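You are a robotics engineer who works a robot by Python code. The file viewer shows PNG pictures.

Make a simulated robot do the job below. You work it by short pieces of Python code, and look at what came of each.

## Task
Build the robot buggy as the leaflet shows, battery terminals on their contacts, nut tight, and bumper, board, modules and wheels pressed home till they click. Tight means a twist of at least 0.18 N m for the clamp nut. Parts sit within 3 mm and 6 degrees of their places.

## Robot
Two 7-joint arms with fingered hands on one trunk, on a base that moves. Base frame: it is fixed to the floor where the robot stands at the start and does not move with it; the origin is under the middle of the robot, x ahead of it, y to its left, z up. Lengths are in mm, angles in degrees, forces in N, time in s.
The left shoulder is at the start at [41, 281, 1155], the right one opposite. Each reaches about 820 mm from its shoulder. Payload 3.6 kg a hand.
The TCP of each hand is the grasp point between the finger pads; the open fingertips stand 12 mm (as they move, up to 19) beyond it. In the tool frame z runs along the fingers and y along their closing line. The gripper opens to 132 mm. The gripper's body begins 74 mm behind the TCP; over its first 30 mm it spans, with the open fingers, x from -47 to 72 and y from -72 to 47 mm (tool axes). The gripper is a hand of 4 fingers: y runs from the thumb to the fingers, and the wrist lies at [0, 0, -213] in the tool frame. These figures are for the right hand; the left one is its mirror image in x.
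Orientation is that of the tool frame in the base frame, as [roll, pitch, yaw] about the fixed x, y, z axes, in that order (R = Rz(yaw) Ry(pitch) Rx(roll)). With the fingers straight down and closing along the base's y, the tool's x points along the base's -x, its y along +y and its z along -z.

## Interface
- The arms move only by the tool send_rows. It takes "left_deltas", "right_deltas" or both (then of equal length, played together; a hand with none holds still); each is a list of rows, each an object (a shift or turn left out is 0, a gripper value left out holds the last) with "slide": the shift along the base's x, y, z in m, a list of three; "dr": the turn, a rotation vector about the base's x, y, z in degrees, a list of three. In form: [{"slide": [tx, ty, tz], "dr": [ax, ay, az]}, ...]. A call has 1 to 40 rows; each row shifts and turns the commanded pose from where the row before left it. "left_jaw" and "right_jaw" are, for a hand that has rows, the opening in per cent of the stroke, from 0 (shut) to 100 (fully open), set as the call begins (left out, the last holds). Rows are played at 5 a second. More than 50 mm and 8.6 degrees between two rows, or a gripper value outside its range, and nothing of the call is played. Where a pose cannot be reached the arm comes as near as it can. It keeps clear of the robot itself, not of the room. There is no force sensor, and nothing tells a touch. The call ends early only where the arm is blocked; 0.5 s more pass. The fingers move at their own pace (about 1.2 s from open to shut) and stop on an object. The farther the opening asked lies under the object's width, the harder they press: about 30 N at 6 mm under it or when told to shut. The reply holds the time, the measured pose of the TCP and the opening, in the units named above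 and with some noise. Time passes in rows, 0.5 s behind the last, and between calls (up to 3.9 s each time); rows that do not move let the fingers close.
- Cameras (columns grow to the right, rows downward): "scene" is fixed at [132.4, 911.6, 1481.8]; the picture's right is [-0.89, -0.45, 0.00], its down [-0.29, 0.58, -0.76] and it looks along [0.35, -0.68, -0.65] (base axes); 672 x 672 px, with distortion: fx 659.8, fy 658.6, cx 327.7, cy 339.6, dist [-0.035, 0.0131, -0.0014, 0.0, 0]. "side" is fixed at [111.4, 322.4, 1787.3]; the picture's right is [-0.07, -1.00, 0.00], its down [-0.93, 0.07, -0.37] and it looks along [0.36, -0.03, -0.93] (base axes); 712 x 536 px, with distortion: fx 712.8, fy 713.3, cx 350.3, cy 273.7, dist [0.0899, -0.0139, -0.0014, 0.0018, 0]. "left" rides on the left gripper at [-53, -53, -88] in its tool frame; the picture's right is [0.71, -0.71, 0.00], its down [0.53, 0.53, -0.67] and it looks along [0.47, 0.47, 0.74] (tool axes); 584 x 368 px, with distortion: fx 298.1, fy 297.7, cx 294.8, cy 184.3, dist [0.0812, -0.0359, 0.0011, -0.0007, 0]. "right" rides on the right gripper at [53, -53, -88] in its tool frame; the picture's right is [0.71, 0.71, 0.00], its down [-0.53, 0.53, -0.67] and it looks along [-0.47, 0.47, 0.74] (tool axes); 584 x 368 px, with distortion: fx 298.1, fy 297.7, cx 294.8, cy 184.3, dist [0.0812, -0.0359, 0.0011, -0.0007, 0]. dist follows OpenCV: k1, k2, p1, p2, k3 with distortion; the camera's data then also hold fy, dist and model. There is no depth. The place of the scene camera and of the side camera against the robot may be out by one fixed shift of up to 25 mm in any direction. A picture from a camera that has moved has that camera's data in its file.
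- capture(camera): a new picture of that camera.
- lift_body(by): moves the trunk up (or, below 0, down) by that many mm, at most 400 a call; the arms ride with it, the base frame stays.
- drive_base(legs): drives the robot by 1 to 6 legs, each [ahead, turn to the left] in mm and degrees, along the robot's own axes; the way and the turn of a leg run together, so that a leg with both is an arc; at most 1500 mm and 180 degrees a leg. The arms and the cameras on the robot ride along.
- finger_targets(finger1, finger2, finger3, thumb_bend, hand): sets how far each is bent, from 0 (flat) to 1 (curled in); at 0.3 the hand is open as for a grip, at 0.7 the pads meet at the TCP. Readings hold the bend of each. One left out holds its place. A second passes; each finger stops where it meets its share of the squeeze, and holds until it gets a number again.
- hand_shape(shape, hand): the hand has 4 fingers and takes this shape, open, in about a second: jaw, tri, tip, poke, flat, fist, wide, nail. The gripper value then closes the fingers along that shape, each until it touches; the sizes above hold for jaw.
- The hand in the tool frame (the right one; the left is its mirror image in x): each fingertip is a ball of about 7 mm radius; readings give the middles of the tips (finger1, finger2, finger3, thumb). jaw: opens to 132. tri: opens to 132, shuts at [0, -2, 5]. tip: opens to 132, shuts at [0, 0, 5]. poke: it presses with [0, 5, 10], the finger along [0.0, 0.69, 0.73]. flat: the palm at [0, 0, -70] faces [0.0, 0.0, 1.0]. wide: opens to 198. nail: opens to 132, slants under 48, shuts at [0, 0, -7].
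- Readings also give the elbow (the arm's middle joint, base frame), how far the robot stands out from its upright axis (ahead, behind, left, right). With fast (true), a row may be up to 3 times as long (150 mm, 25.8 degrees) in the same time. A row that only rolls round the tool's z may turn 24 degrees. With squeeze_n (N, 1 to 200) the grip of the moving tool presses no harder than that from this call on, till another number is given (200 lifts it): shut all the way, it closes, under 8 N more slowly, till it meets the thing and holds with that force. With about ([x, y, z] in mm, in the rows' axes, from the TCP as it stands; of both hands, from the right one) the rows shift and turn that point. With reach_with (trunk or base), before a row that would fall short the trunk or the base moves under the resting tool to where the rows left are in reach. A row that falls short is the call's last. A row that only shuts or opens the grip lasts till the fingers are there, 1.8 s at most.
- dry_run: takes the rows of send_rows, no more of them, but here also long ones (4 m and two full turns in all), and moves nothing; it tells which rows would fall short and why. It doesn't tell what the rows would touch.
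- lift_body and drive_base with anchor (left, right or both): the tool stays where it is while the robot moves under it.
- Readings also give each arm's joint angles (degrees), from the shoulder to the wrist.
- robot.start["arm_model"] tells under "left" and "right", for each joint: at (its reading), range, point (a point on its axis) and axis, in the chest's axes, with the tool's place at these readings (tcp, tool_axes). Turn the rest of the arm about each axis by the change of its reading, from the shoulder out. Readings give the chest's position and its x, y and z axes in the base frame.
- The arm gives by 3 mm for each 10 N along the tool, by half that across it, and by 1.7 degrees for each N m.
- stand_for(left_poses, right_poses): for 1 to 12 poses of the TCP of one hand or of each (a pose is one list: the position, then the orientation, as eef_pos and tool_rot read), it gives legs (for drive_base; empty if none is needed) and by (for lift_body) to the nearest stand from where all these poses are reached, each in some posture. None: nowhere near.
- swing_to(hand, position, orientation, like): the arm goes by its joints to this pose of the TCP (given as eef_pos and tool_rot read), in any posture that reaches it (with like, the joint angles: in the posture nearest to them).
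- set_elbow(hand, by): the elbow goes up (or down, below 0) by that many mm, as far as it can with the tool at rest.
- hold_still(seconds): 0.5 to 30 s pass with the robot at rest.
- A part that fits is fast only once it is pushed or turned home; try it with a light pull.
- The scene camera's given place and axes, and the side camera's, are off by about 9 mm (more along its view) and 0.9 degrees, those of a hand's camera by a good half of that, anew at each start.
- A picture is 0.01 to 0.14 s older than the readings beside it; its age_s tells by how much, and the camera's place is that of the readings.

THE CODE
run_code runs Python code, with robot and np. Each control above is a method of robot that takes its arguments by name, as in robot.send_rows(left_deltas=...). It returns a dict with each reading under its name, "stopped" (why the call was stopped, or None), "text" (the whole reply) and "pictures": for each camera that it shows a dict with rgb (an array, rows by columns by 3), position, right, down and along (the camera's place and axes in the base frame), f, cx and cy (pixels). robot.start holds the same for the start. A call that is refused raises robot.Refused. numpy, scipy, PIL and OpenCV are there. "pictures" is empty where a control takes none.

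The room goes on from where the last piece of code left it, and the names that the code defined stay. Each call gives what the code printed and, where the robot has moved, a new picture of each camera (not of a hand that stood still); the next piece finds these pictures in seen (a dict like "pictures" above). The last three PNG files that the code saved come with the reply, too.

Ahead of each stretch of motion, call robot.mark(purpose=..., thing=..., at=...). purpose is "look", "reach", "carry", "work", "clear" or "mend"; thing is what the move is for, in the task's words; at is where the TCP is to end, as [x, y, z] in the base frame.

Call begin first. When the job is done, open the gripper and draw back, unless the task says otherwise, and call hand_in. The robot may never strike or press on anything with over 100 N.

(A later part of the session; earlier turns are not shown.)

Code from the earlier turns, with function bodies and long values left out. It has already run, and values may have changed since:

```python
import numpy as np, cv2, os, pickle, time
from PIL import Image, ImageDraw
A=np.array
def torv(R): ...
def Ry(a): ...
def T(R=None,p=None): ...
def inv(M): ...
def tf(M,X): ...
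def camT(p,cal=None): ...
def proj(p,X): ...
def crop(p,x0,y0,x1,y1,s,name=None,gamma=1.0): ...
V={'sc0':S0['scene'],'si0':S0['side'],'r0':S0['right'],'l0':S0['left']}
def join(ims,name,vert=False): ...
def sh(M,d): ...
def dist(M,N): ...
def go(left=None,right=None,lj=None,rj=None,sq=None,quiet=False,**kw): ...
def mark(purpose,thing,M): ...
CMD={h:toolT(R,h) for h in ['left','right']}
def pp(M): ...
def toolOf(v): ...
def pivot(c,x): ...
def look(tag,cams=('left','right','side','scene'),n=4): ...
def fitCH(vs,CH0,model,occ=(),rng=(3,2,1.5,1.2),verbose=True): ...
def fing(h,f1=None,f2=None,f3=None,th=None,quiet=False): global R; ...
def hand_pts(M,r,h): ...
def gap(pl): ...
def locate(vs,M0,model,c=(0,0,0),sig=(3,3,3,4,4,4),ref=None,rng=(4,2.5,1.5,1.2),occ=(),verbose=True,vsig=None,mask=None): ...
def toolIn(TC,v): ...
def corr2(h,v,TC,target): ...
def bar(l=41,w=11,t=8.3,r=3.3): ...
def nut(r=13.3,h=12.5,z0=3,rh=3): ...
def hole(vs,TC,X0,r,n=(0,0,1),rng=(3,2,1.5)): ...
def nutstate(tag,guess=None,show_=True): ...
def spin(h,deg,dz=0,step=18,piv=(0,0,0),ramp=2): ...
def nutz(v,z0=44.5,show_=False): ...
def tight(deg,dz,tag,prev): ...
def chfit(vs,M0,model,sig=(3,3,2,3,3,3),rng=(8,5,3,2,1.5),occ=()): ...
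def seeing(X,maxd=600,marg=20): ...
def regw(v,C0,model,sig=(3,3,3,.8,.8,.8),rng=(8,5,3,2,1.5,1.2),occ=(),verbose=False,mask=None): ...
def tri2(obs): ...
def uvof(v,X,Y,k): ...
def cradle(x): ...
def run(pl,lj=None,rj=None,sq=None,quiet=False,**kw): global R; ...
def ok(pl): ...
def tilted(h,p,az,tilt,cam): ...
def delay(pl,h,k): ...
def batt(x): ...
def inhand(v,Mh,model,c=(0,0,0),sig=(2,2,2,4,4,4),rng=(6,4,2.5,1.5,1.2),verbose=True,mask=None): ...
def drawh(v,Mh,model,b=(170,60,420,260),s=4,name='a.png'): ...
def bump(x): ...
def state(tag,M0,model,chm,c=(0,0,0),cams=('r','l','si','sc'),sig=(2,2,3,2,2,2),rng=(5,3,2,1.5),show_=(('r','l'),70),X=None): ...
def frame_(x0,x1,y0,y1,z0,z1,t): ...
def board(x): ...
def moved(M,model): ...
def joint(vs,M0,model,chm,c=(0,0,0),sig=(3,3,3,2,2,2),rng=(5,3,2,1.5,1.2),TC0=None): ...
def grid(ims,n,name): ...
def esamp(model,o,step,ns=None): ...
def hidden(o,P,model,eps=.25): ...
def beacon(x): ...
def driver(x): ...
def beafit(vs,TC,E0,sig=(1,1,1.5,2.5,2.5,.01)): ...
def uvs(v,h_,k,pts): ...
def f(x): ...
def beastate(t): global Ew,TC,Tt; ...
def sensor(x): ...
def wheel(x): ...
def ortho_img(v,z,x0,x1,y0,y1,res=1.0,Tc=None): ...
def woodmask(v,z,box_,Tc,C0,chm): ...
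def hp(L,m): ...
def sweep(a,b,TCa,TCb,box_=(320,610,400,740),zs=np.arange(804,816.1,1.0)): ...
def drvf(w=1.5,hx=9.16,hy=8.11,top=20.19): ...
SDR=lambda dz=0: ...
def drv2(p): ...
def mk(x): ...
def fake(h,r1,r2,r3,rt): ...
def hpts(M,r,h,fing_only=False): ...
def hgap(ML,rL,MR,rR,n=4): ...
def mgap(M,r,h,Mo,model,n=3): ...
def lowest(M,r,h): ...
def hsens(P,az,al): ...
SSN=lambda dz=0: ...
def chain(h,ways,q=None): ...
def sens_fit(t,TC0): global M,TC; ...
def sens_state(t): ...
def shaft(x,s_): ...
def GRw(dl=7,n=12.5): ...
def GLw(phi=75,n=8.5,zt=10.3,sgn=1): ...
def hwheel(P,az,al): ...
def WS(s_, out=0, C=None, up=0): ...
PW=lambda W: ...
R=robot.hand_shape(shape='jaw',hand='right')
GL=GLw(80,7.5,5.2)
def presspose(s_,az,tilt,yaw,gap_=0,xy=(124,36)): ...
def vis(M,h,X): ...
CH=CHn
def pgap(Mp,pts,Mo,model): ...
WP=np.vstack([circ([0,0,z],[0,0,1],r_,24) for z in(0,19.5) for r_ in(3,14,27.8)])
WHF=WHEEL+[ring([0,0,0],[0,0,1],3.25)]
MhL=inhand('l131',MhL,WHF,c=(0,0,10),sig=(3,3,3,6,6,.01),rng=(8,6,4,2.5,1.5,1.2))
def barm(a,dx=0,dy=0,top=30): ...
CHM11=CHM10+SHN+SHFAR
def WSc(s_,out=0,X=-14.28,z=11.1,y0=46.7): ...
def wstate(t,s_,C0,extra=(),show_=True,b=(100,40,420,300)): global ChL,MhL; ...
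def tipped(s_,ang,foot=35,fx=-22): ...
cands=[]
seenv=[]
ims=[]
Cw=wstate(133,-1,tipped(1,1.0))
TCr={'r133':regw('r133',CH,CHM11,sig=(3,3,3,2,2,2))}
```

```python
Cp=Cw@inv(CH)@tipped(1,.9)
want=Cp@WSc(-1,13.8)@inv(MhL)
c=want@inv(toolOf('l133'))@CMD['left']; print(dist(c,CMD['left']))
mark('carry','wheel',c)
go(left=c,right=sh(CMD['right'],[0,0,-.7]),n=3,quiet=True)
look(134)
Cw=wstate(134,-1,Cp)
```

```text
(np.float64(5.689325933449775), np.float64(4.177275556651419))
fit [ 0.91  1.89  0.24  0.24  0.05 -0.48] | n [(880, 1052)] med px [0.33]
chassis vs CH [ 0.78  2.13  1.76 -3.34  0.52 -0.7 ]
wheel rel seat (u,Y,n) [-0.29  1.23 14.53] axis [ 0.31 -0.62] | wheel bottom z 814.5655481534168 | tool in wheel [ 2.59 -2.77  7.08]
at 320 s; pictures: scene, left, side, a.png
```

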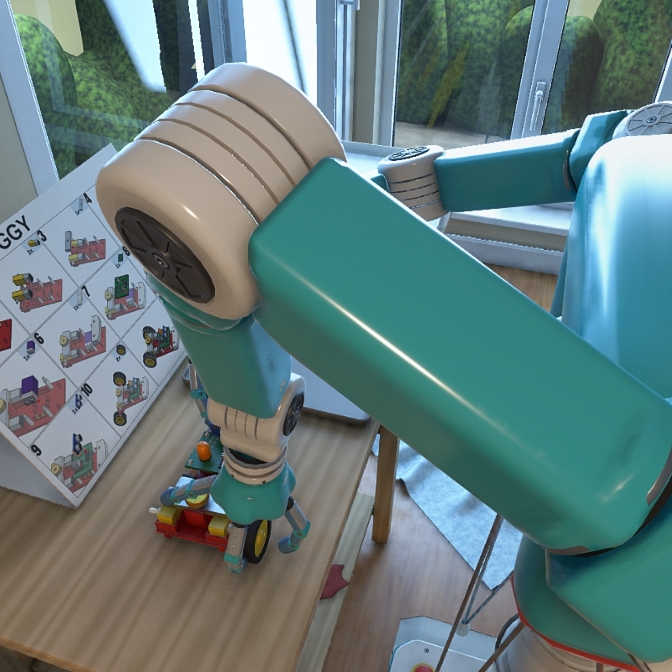

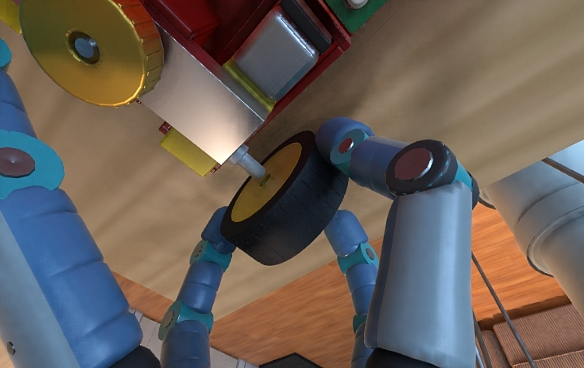

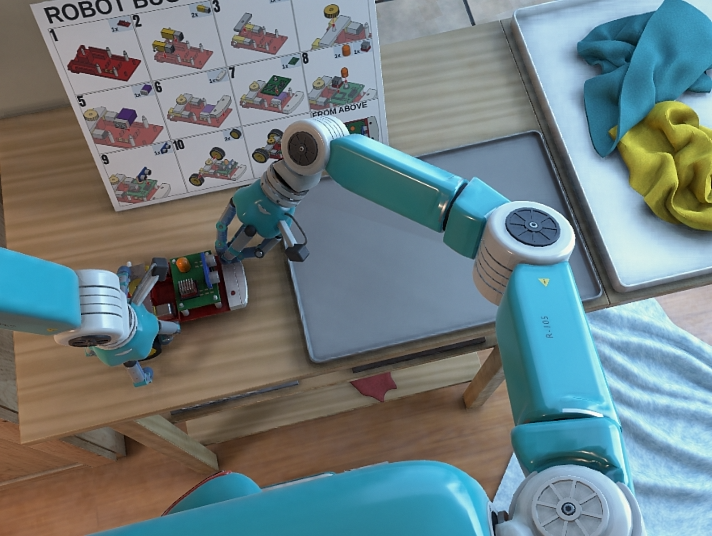

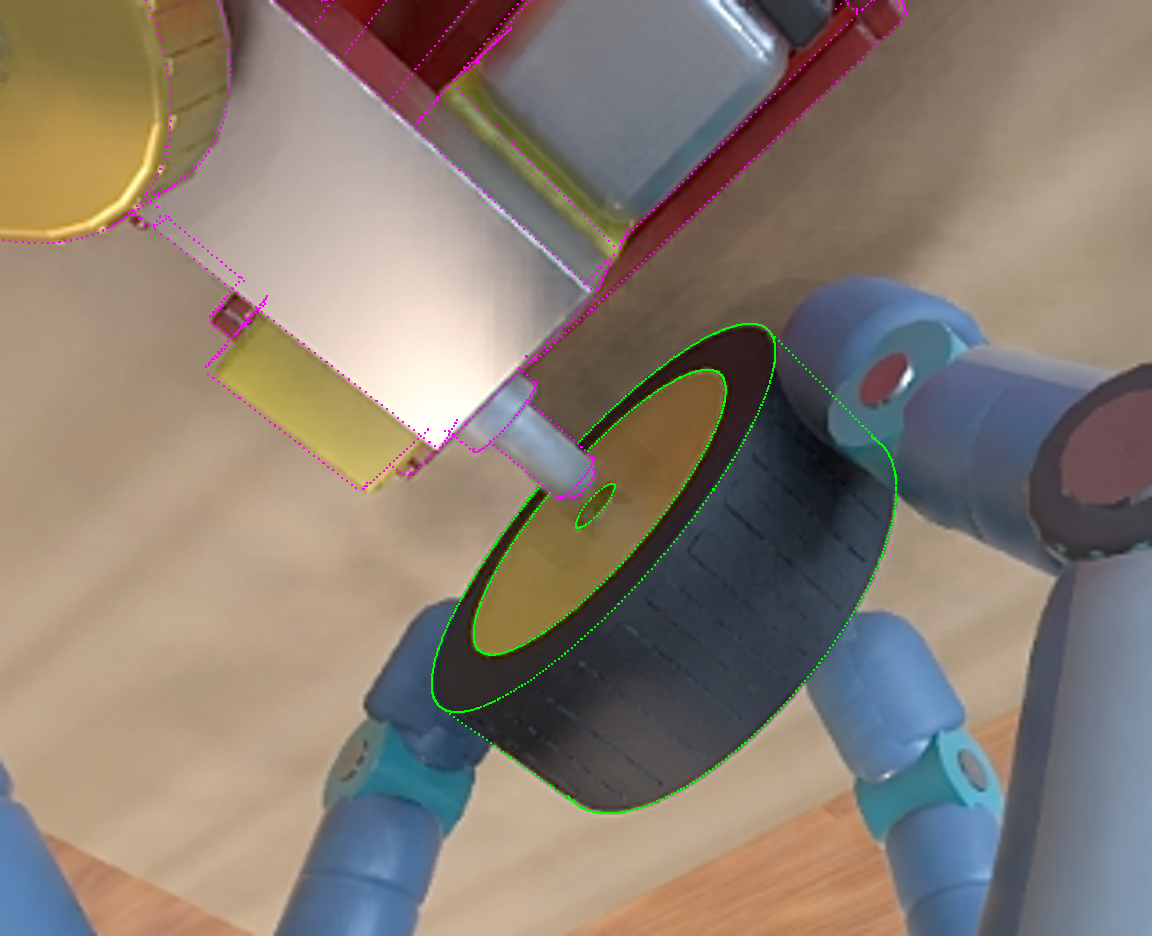

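```python
def wcmd(t,s_,out,du=0,dy=0):
    v='l%d'%t; want=ChL@WSc(s_,out)@T(None,[du,dy,0])@inv(MhL)
    return V[v]['cmd']['left']@want
c1=wcmd(134,-1,12.8); c2=wcmd(134,-1,8)
go(left=[c1,c2],v=1.8,ramp=1)
look(135)
Cw=wstate(135,-1,Cw)
```

```text
left pos [402.8 587.4 845.3] err [-1.5   2.59  0.6 ] [ 0.05 -0.02  0.19] open 88.8 fingers q [ 120.   26. -134.  112.  -84.   29.    7.]
   tips [[-98.2, -0.1, -11.8], [0.6, 33.8, 4.8], [37.8, -0.2, 4.8], [0.2, -29.3, 4.5]] bend [0.0, 0.53, 0.51, 0.55]
t 321.4 stopped None chest z 1149.4
fit [-1.3   0.76  1.57 -0.27 -0.47 -0.68] | n [(1057, 1260)] med px [0.31]
chassis vs CH [ 0.08  2.83  3.17 -3.61  0.01 -1.36]
wheel rel seat (u,Y,n) [ 0.44 -0.75 10.17] axis [-5.16 -0.83] | wheel bottom z 815.6683425389001 | tool in wheel [ 2.6  -2.89  6.53]
at 321 s; pictures: scene, left, side, a.png
```

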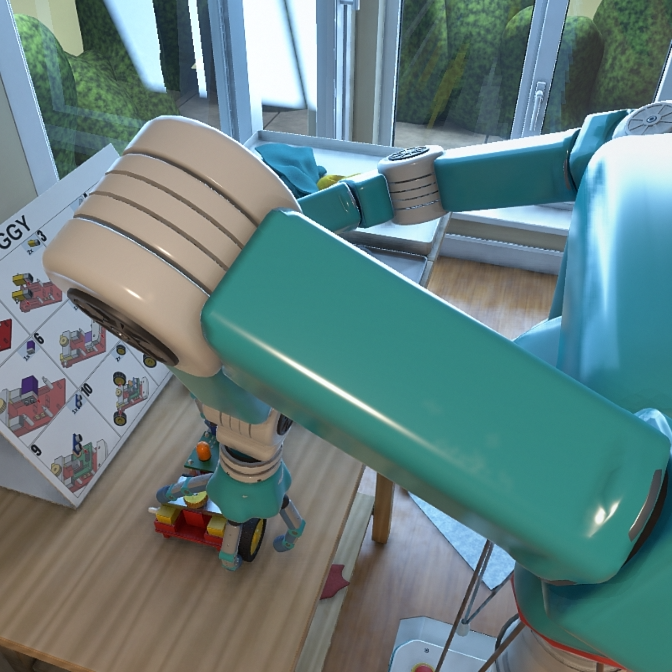

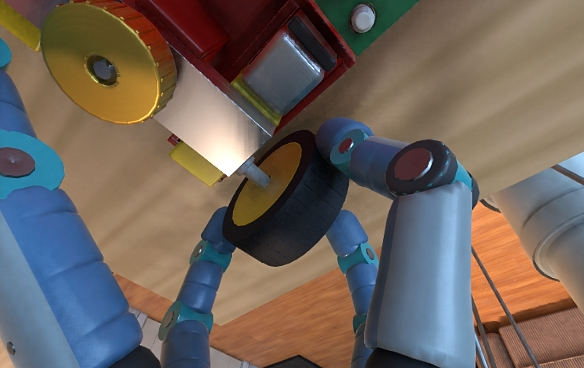

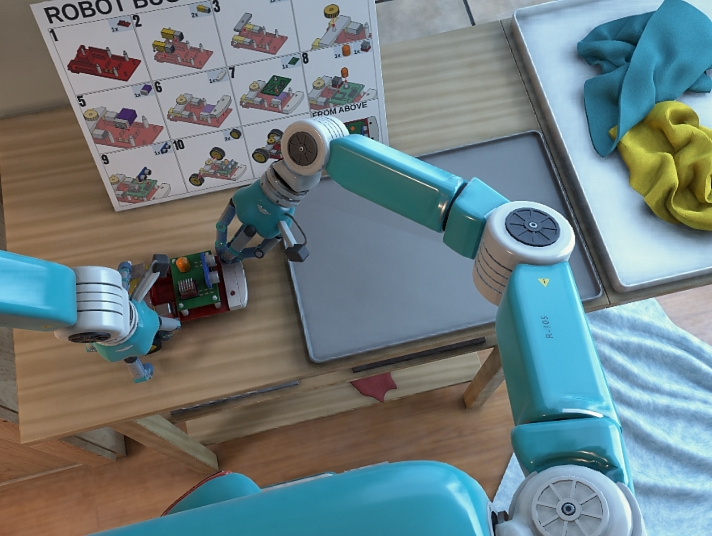

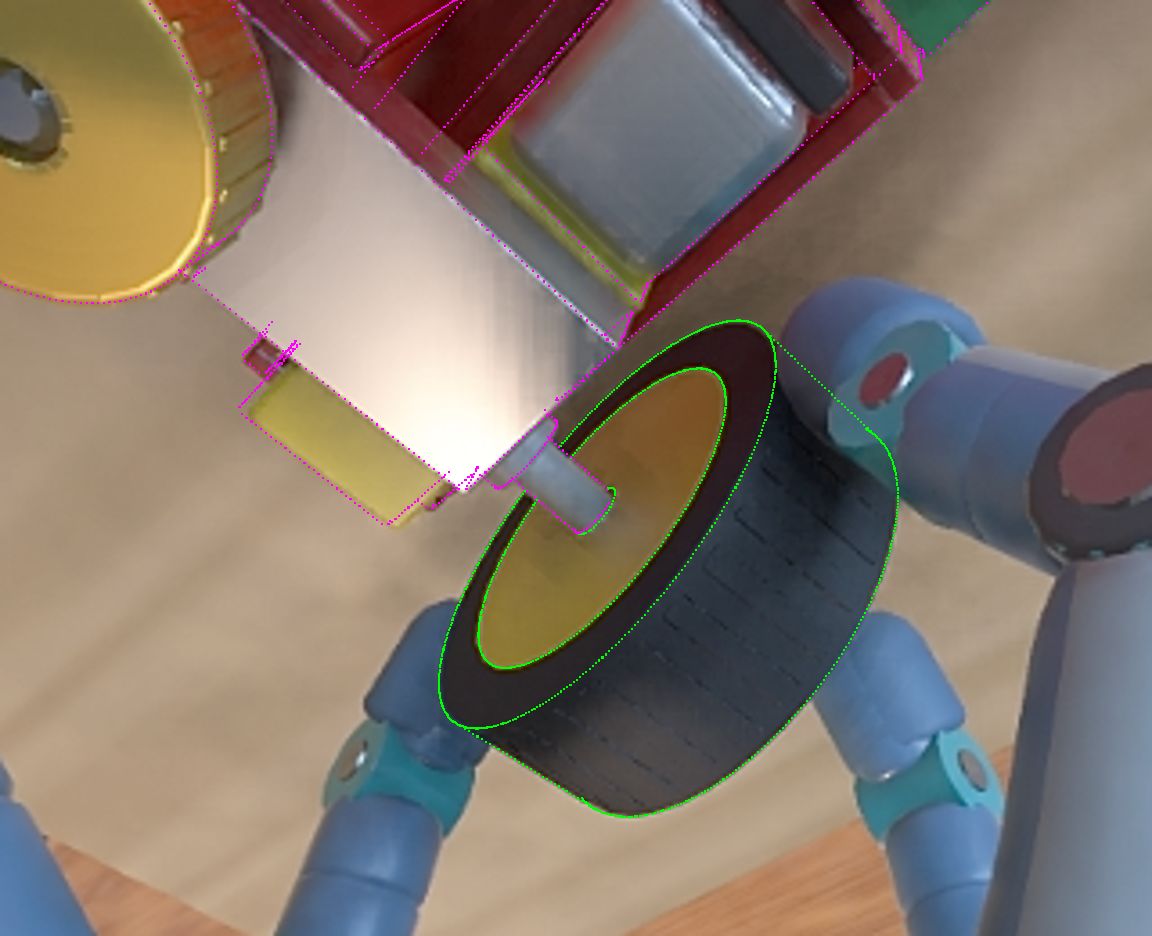

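```python
c=wcmd(135,-1,10.4); print(dist(c,CMD['left']))
go(left=c,n=3)
look(136)
Cw=wstate(136,-1,Cw,b=(170,100,370,280))
```

```text
(np.float64(0.8868415257106393), np.float64(5.2593724695150685))
left pos [403.3 588.4 845.9] err [-0.82  2.74  1.02] [ 0.   -0.31 -0.03] open 90.5 fingers q [ 114.   31. -128.  109.  -76.   36.   -6.]
   tips [[-98.2, -0.1, -11.8], [0.1, 32.8, 4.5], [37.8, -0.2, 4.8], [-0.1, -34.0, 6.3]] bend [0.0, 0.55, 0.51, 0.55]
t 322.5 stopped None chest z 1151.0
fit [ 2.15 -0.65 -0.02 -0.09  0.63  1.07] | n [(989, 1189)] med px [0.28]
chassis vs CH [ 1.35  2.19  3.09 -3.7   0.7  -0.32]
wheel rel seat (u,Y,n) [ 6.2  -2.8   6.89] axis [-1.02  2.5 ] | wheel bottom z 822.0843718512444 | tool in wheel [-2.83  2.37  9.21]
at 323 s; pictures: scene, left, side, a.png
```

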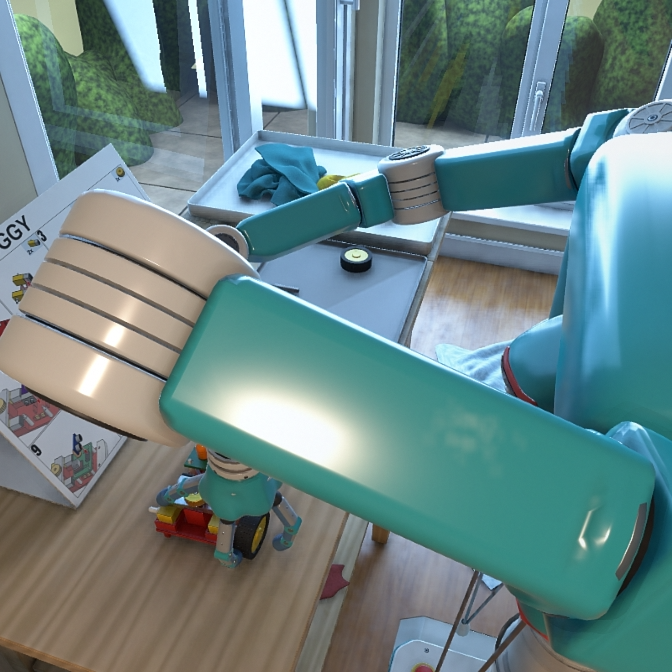

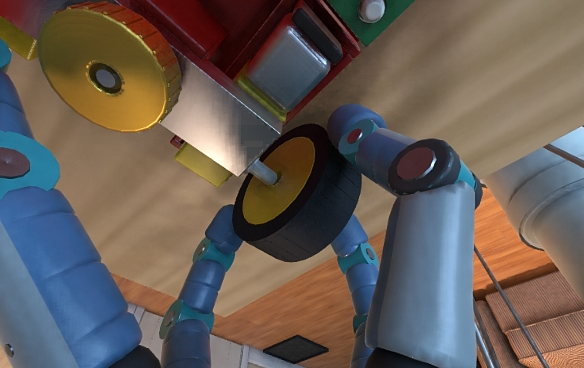

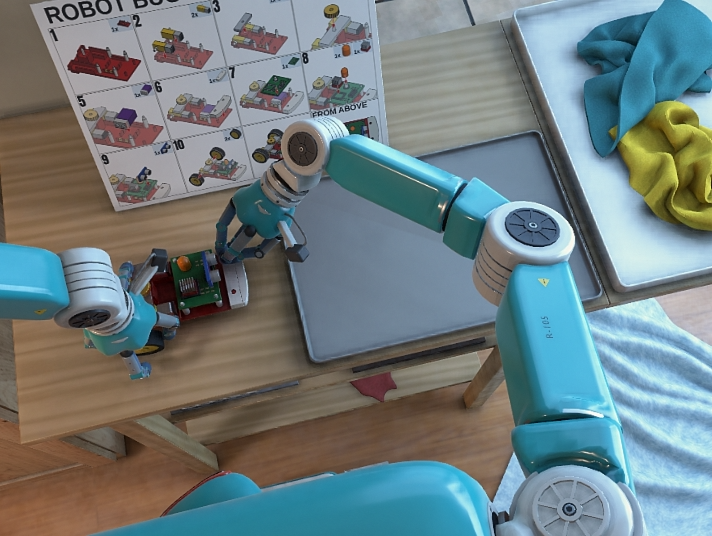

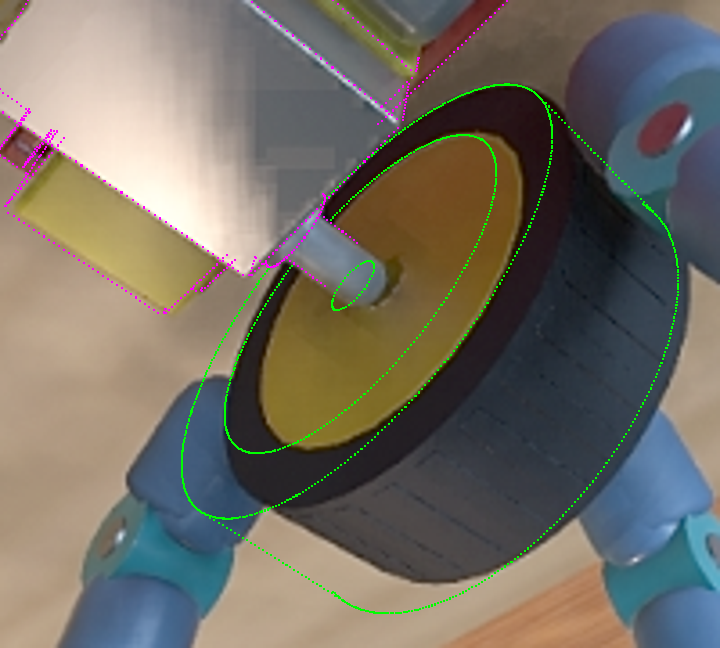

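```python
best=None
Mprev=inv(T(GL[:3,:3],[2.6,-2.8,6.5]))
for du in(0,-4):
  for dy in(-4,0):
    for dn in(0,3):
        g0=Mprev@T(Ry(-5),[du,dy,dn])
        x=inhand('l136',g0,WHF,c=(0,0,10),sig=(4,4,4,6,6,.01),rng=(10,7,5,3,2,1.5,1.2))
        print(du,dy,dn,inv(x)[:3,3],torv(inv(x)[:3,:3]@GL[:3,:3].T))
        if du==-4 and dy==-4 and dn==3: MhX=x
drawh('l136',MhX,WHF,b=(170,80,410,300),s=4.2,name='a.png')
print(tf(inv(MhX),A(R['left_fingertips'])))
rel=inv(ChL@WSc(-1))@MhX; print('rel',rel[:3,3],np.degrees(rel[:2,2]),'bottom',tf(toolOf('l136')@MhX,WP)[:,2].min(),(toolOf('l136')@MhX)[:3,2])
```

```text
fit [-0.71 -0.14  1.51 -2.21 -6.26 -0.  ] | n [(548, 565)] med px [0.28]
0 -4 0 [3.28 1.55 4.4 ] [ 2.21 11.26  0.1 ]
fit [-0.97 -0.14 -1.48 -2.21 -6.26 -0.  ] | n [(548, 565)] med px [0.28]
0 -4 3 [3.28 1.55 4.4 ] [ 2.21 11.26  0.1 ]
fit [-2.98 -1.53  1.26  0.65 -3.41  0.  ] | n [(301, 565)] med px [0.29]
0 0 0 [ 5.83 -1.33  4.65] [-0.65  8.41 -0.03]
fit [-0.98 -4.14 -1.48 -2.22 -6.26 -0.  ] | n [(548, 565)] med px [0.28]
0 0 3 [3.28 1.55 4.4 ] [ 2.22 11.26  0.1 ]
fit [ 1.15  2.27  0.81  0.48 -3.22  0.  ] | n [(296, 567)] med px [0.3]
-4 -4 0 [ 5.7  -1.11  4.77] [-0.48  8.22 -0.02]
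fit [ 3.01 -0.14 -1.83 -2.22 -6.26 -0.  ] | n [(548, 565)] med px [0.28]
-4 -4 3 [3.28 1.55 4.4 ] [ 2.22 11.26  0.1 ]
fit [ 1.12 -1.68  0.83  0.52 -3.26  0.  ] | n [(293, 566)] med px [0.3]
-4 0 0 [ 5.73 -1.16  4.74] [-0.52  8.26 -0.02]
fit [ 3.01 -4.14 -1.83 -2.22 -6.26 -0.  ] | n [(548, 565)] med px [0.28]
-4 0 3 [3.28 1.55 4.4 ] [ 2.22 11.26  0.1 ]
[[ 12.92   5.23 -93.96]
 [ -1.15  34.33   5.87]
 [ -0.69  -0.1   42.26]
 [ -3.09 -32.41   3.13]]
rel [ 0.44 -1.9  11.28] [-6.59  3.09] bottom 815.4722866303716 [-0.99 -0.12 -0.05]
at 323 s; pictures: a.png
```

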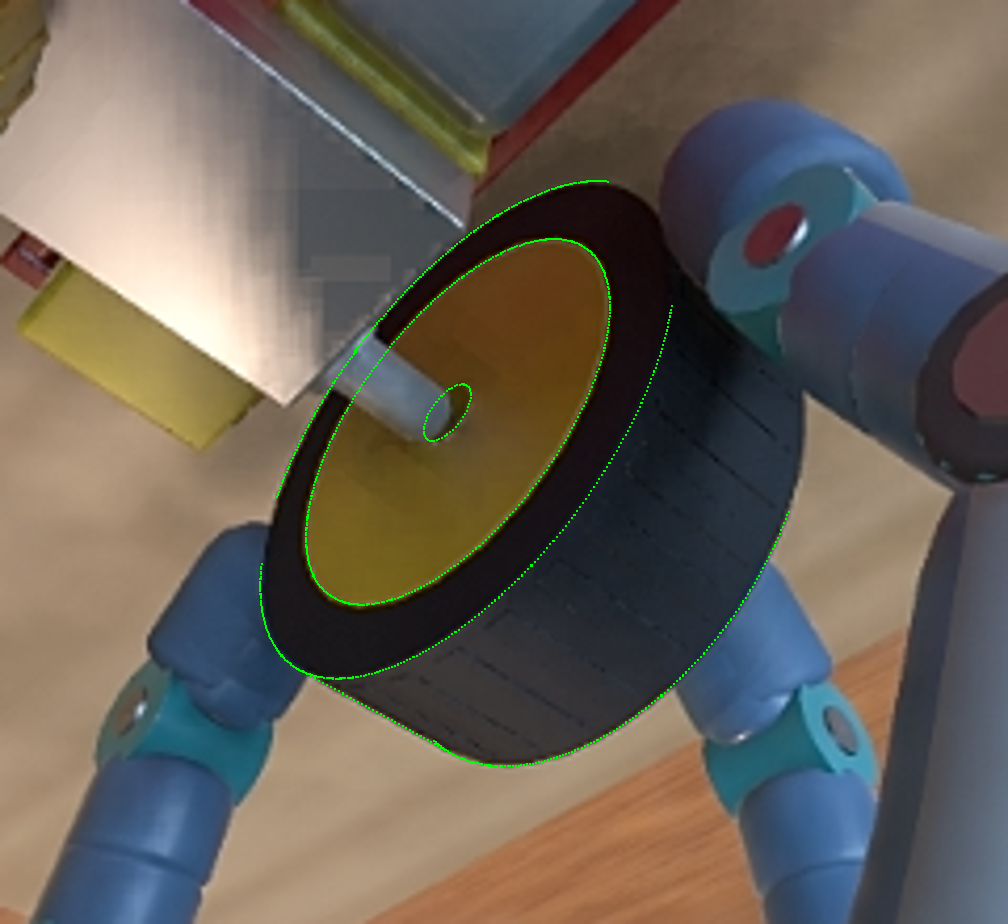

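```python
for t in(130,131,133,134,135,136):
    r_=V['l%d'%t]['R']; print(t,r_['clock'],r_['left_fingertips'],r_['left_bend'],r_['left_opening'])
print(mgap(np.eye(4),R,'left',ChL,CHM11,4)); print(tf(inv(ChL),A(R['left_fingertips'])))
join([crop(V['si136'],100,250,220,390,6,gamma=.8),crop(V['sc136'],140,460,310,590,6.4,gamma=.8)],'a.png')
join([crop(V['l%d'%t],180,80,420,280,2.6,gamma=.6) for t in(134,135,136)],'b.png')
```

```text
130 313.0 [[-98.2, -0.1, -11.8], [-0.1, 34.7, 5.7], [37.8, -0.2, 4.8], [-0.3, -29.8, 4.2]] [0.0, 0.53, 0.51, 0.55] 88.9
131 317.0 [[-98.2, -0.1, -11.8], [-0.1, 34.7, 5.7], [37.8, -0.2, 4.8], [0.2, -29.3, 4.5]] [0.0, 0.53, 0.51, 0.55] 88.8
133 318.9 [[-98.2, -0.1, -11.8], [-0.1, 34.7, 5.7], [37.8, -0.2, 4.8], [0.2, -29.3, 4.5]] [0.0, 0.53, 0.51, 0.55] 88.8
134 320.0 [[-98.2, -0.1, -11.8], [-0.1, 34.7, 5.7], [37.8, -0.2, 4.8], [0.2, -29.3, 4.5]] [0.0, 0.53, 0.51, 0.55] 88.8
135 321.4 [[-98.2, -0.1, -11.8], [0.6, 33.8, 4.8], [37.8, -0.2, 4.8], [0.2, -29.3, 4.5]] [0.0, 0.53, 0.51, 0.55] 88.8
136 322.5 [[-98.2, -0.1, -11.8], [0.1, 32.8, 4.5], [37.8, -0.2, 4.8], [-0.1, -34.0, 6.3]] [0.0, 0.55, 0.51, 0.55] 90.5
[(-1.6, 'f10', [-13.0, 34.0, 35.0]), (4.9, 'f10', [-13.0, 34.0, 35.0]), (6.1, 'f11', [-13.0, 21.0, 52.0]), (9.8, 'th0', [20.0, -63.0, 8.0])]
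[[-12.73  34.04  35.13]
 [-46.95 -61.76   9.41]
 [-14.55 -99.82   5.99]
 [ 19.86 -62.52   8.4 ]]
at 323 s; pictures: a.png, b.png
```

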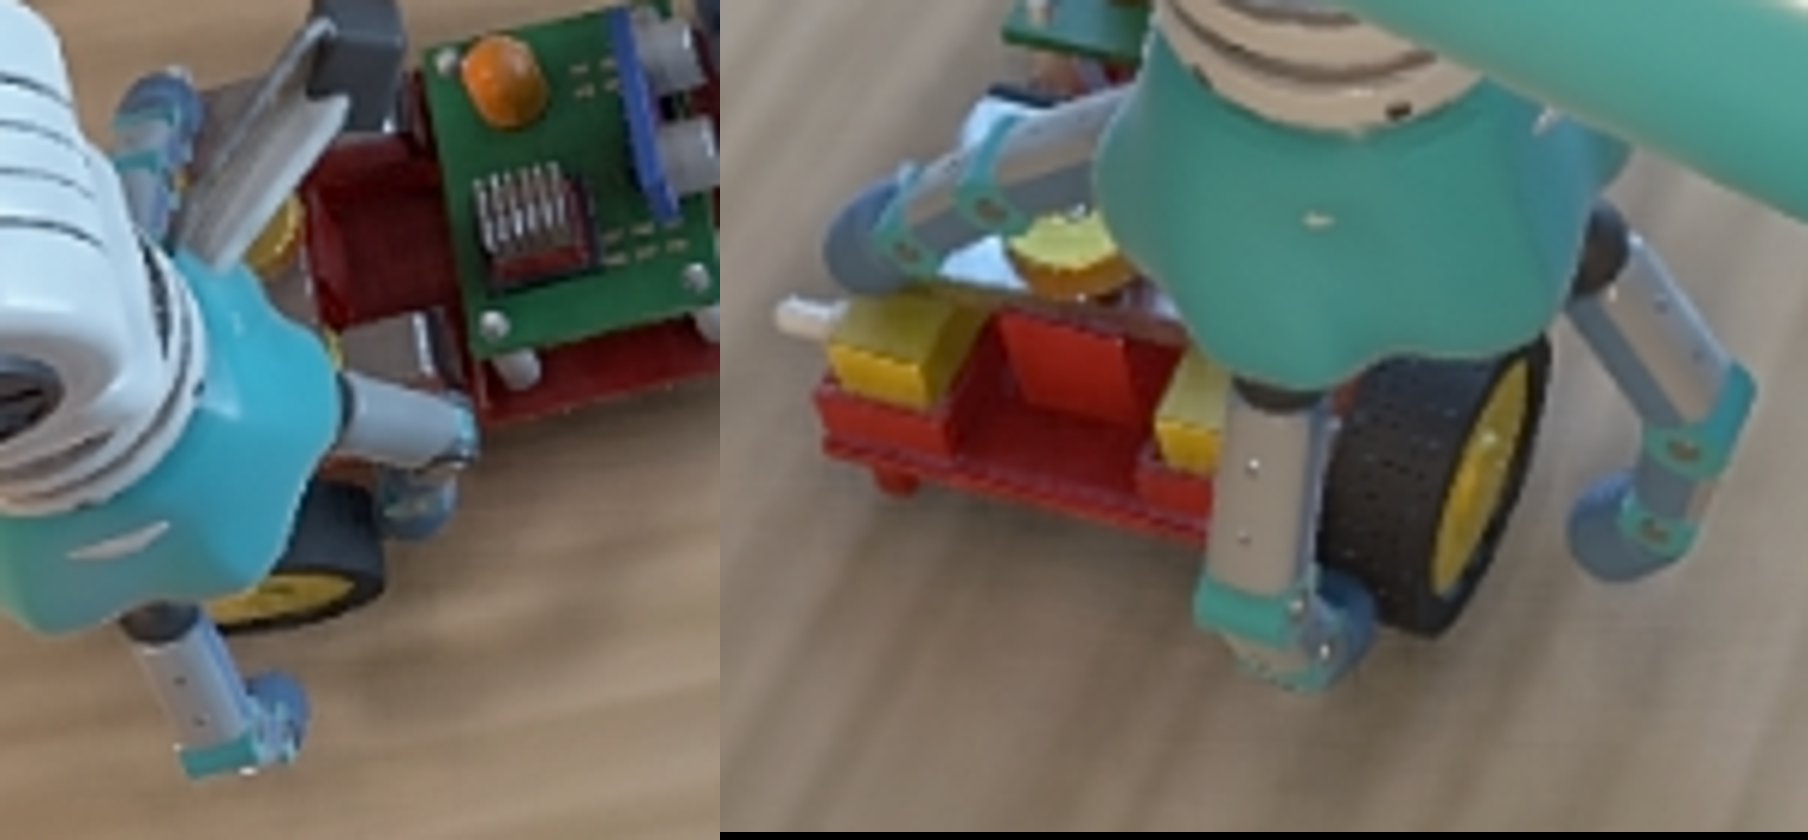

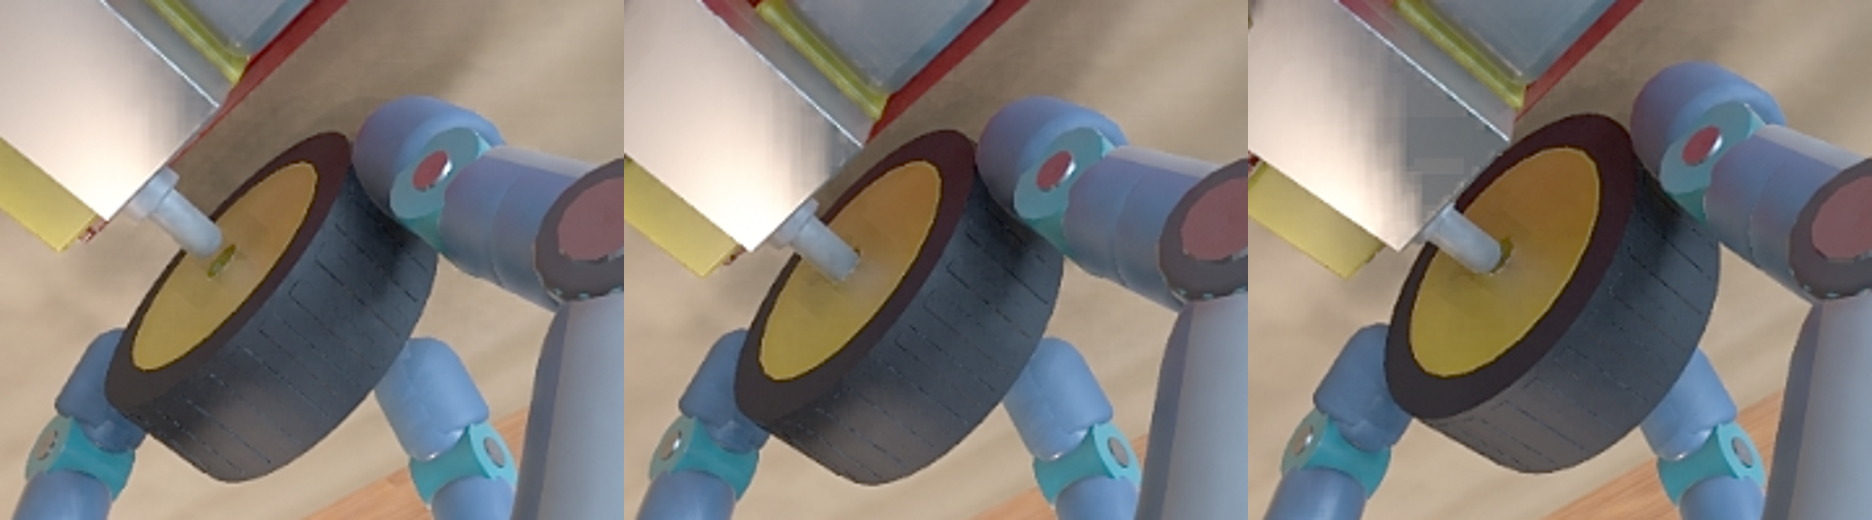

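```python
MhL=MhX; Tl=toolOf('l136'); cl=CMD['left']
Ych=CH[:3,1]; Xch=CH[:3,0]
pv=tf(cl,[0,0,5])
c1=sh(cl,-5*Ych+[0,0,.5])
c2=sh(pivot(pv,np.r_[0,0,0,Xch*5])@cl,-9*Ych+[0,0,-4.6])
print('wrist shift along Y',(tf(c2,[0,0,-213])-tf(cl,[0,0,-213]))@Ych)
print([mgap(m@inv(cl)@Tl,R,'left',Cw,CHM11,1) for m in(c1,c2)])
mark('mend','wheel',c2)
go(left=[c1,c2],v=3,w=2,ramp=1)
look(137)
MhL=inhand('l137',MhL,WHF,c=(0,0,10),sig=(4,4,4,6,6,.01),rng=(12,8,5,3,2,1.5,1.2))
Mw=toolOf('l137')@MhL; print('tips',tf(inv(MhL),A(R['left_fingertips'])),'bottom',tf(Mw,WP)[:,2].min(),'n',Mw[:3,2])
Cw=wstate(137,-1,Cw)
```

```text
wrist shift along Y -27.98038521796507
[[(-1.5, 'f10', [-13.0, 29.0, 35.0])], [(-0.2, 'f10', [-13.0, 14.0, 48.0])]]
left pos [394.4 585.5 842. ] err [-0.44  1.52  1.74] [ 0.06 -0.1  -0.12] open 92.4 fingers q [ 114.   31. -128.  115.  -92.   36.   11.]
   tips [[-98.2, -0.1, -11.8], [-0.4, 26.1, 1.1], [37.8, -0.2, 4.8], [-0.5, -38.2, 7.6]] bend [0.0, 0.59, 0.51, 0.54]
t 324.1 stopped None chest z 1148.2
fit [ 1.34 -4.02 -0.6   0.41  5.22 -0.  ] | n [(533, 566)] med px [0.23]
tips [[ 20.95   8.51 -91.94]
 [  1.28  31.64   5.5 ]
 [ -5.02   4.15  42.51]
 [ -5.12 -32.62   2.93]] bottom 811.797921940815 n [-0.99 -0.12 -0.04]
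fit [-1.56  0.44  0.47 -0.57  0.07  0.1 ] | n [(819, 985)] med px [0.25]
chassis vs CH [-0.3   2.46  3.21 -4.26  0.78 -0.23]
wheel rel seat (u,Y,n) [-4.69 -6.96 20.17] axis [-6.65  2.86] | wheel bottom z 811.930621640124 | tool in wheel [2.38 5.54 5.16]
at 324 s; pictures: scene, left, side, a.png
```

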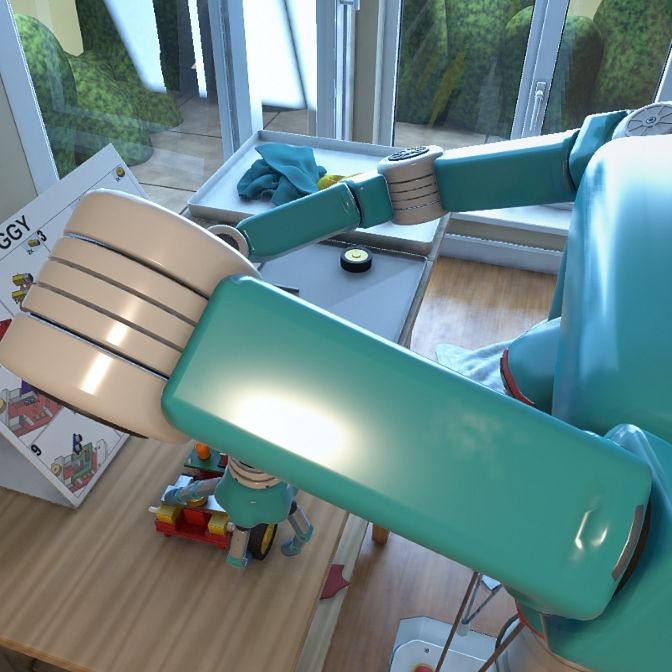

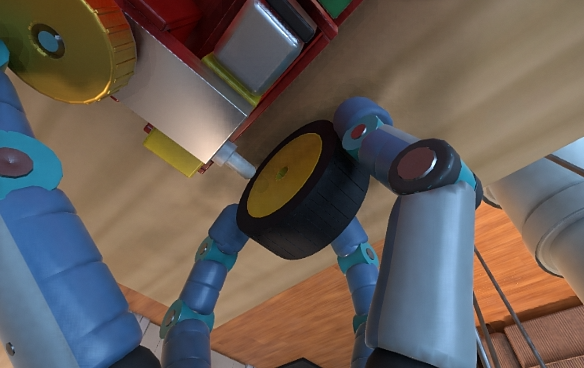

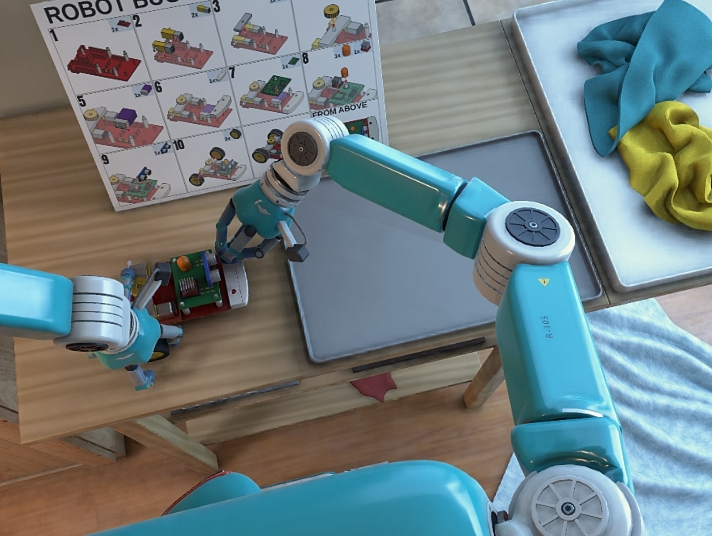

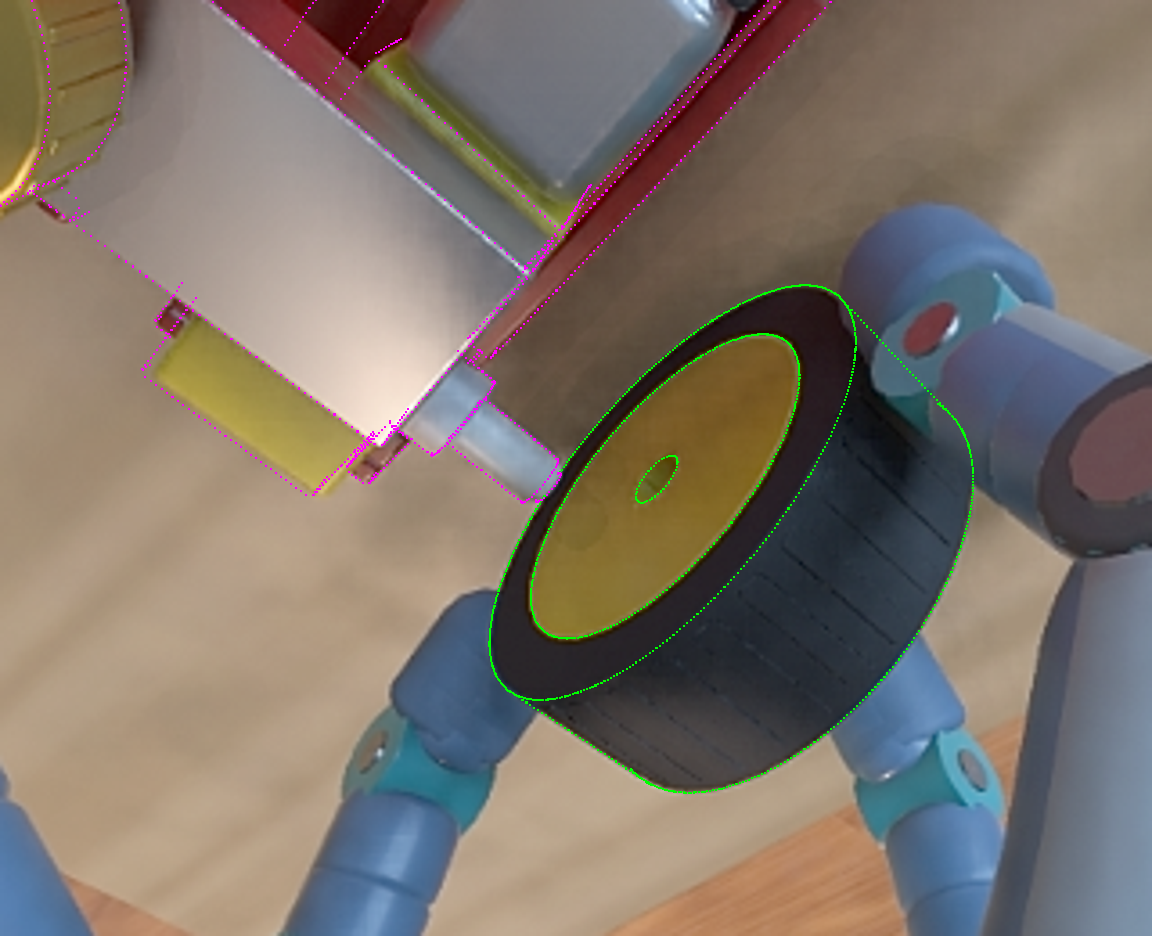

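```python
fing('left',f2=.46,th=.43)
look(138)
MhL=inhand('l138',MhL,WHF,c=(0,0,10),sig=(4,4,4,6,6,.01),rng=(12,8,5,3,2,1.5,1.2))
Mw=toolOf('l138')@MhL; print('tips',tf(inv(MhL),A(R['left_fingertips'])),'bottom',tf(Mw,WP)[:,2].min(),'n',Mw[:3,2])
Cw=wstate(138,-1,Cw)
```

```text
left pos [393.9 585.8 841.2] err [-0.94  1.82  0.94] [-0.11 -0.33  0.06] open 102.0 fingers q [ 114.   31. -128.  115.  -92.   36.   11.]
   tips [[-100.1, 0.1, -13.6], [-0.2, 46.9, 0.6], [37.8, -0.2, 4.8], [-0.2, -58.2, 5.7]] bend [0.0, 0.46, 0.51, 0.37]
t 325.1 stopped None chest z 1148.2
fit [ 0.13  3.26 -3.63 -0.24  2.34 -0.  ] | n [(674, 704)] med px [0.26]
tips [[ 26.82   5.92 -89.04]
 [  1.61  49.16  10.3 ]
 [ -6.62   0.74  45.9 ]
 [ -3.2  -55.87   6.  ]] bottom 810.4170271797082 n [-0.99 -0.12 -0.  ]
fit [ 0.93 -0.24 -1.63  0.56  0.07  0.07] | n [(765, 918)] med px [0.25]
chassis vs CH [ 0.54  2.31  1.91 -3.71  0.85 -0.16]
wheel rel seat (u,Y,n) [-4.72 -3.16 16.5 ] axis [-3.78  3.09] | wheel bottom z 810.1831022116057 | tool in wheel [2.3  2.28 8.89]
at 325 s; pictures: scene, left, side, a.png
```

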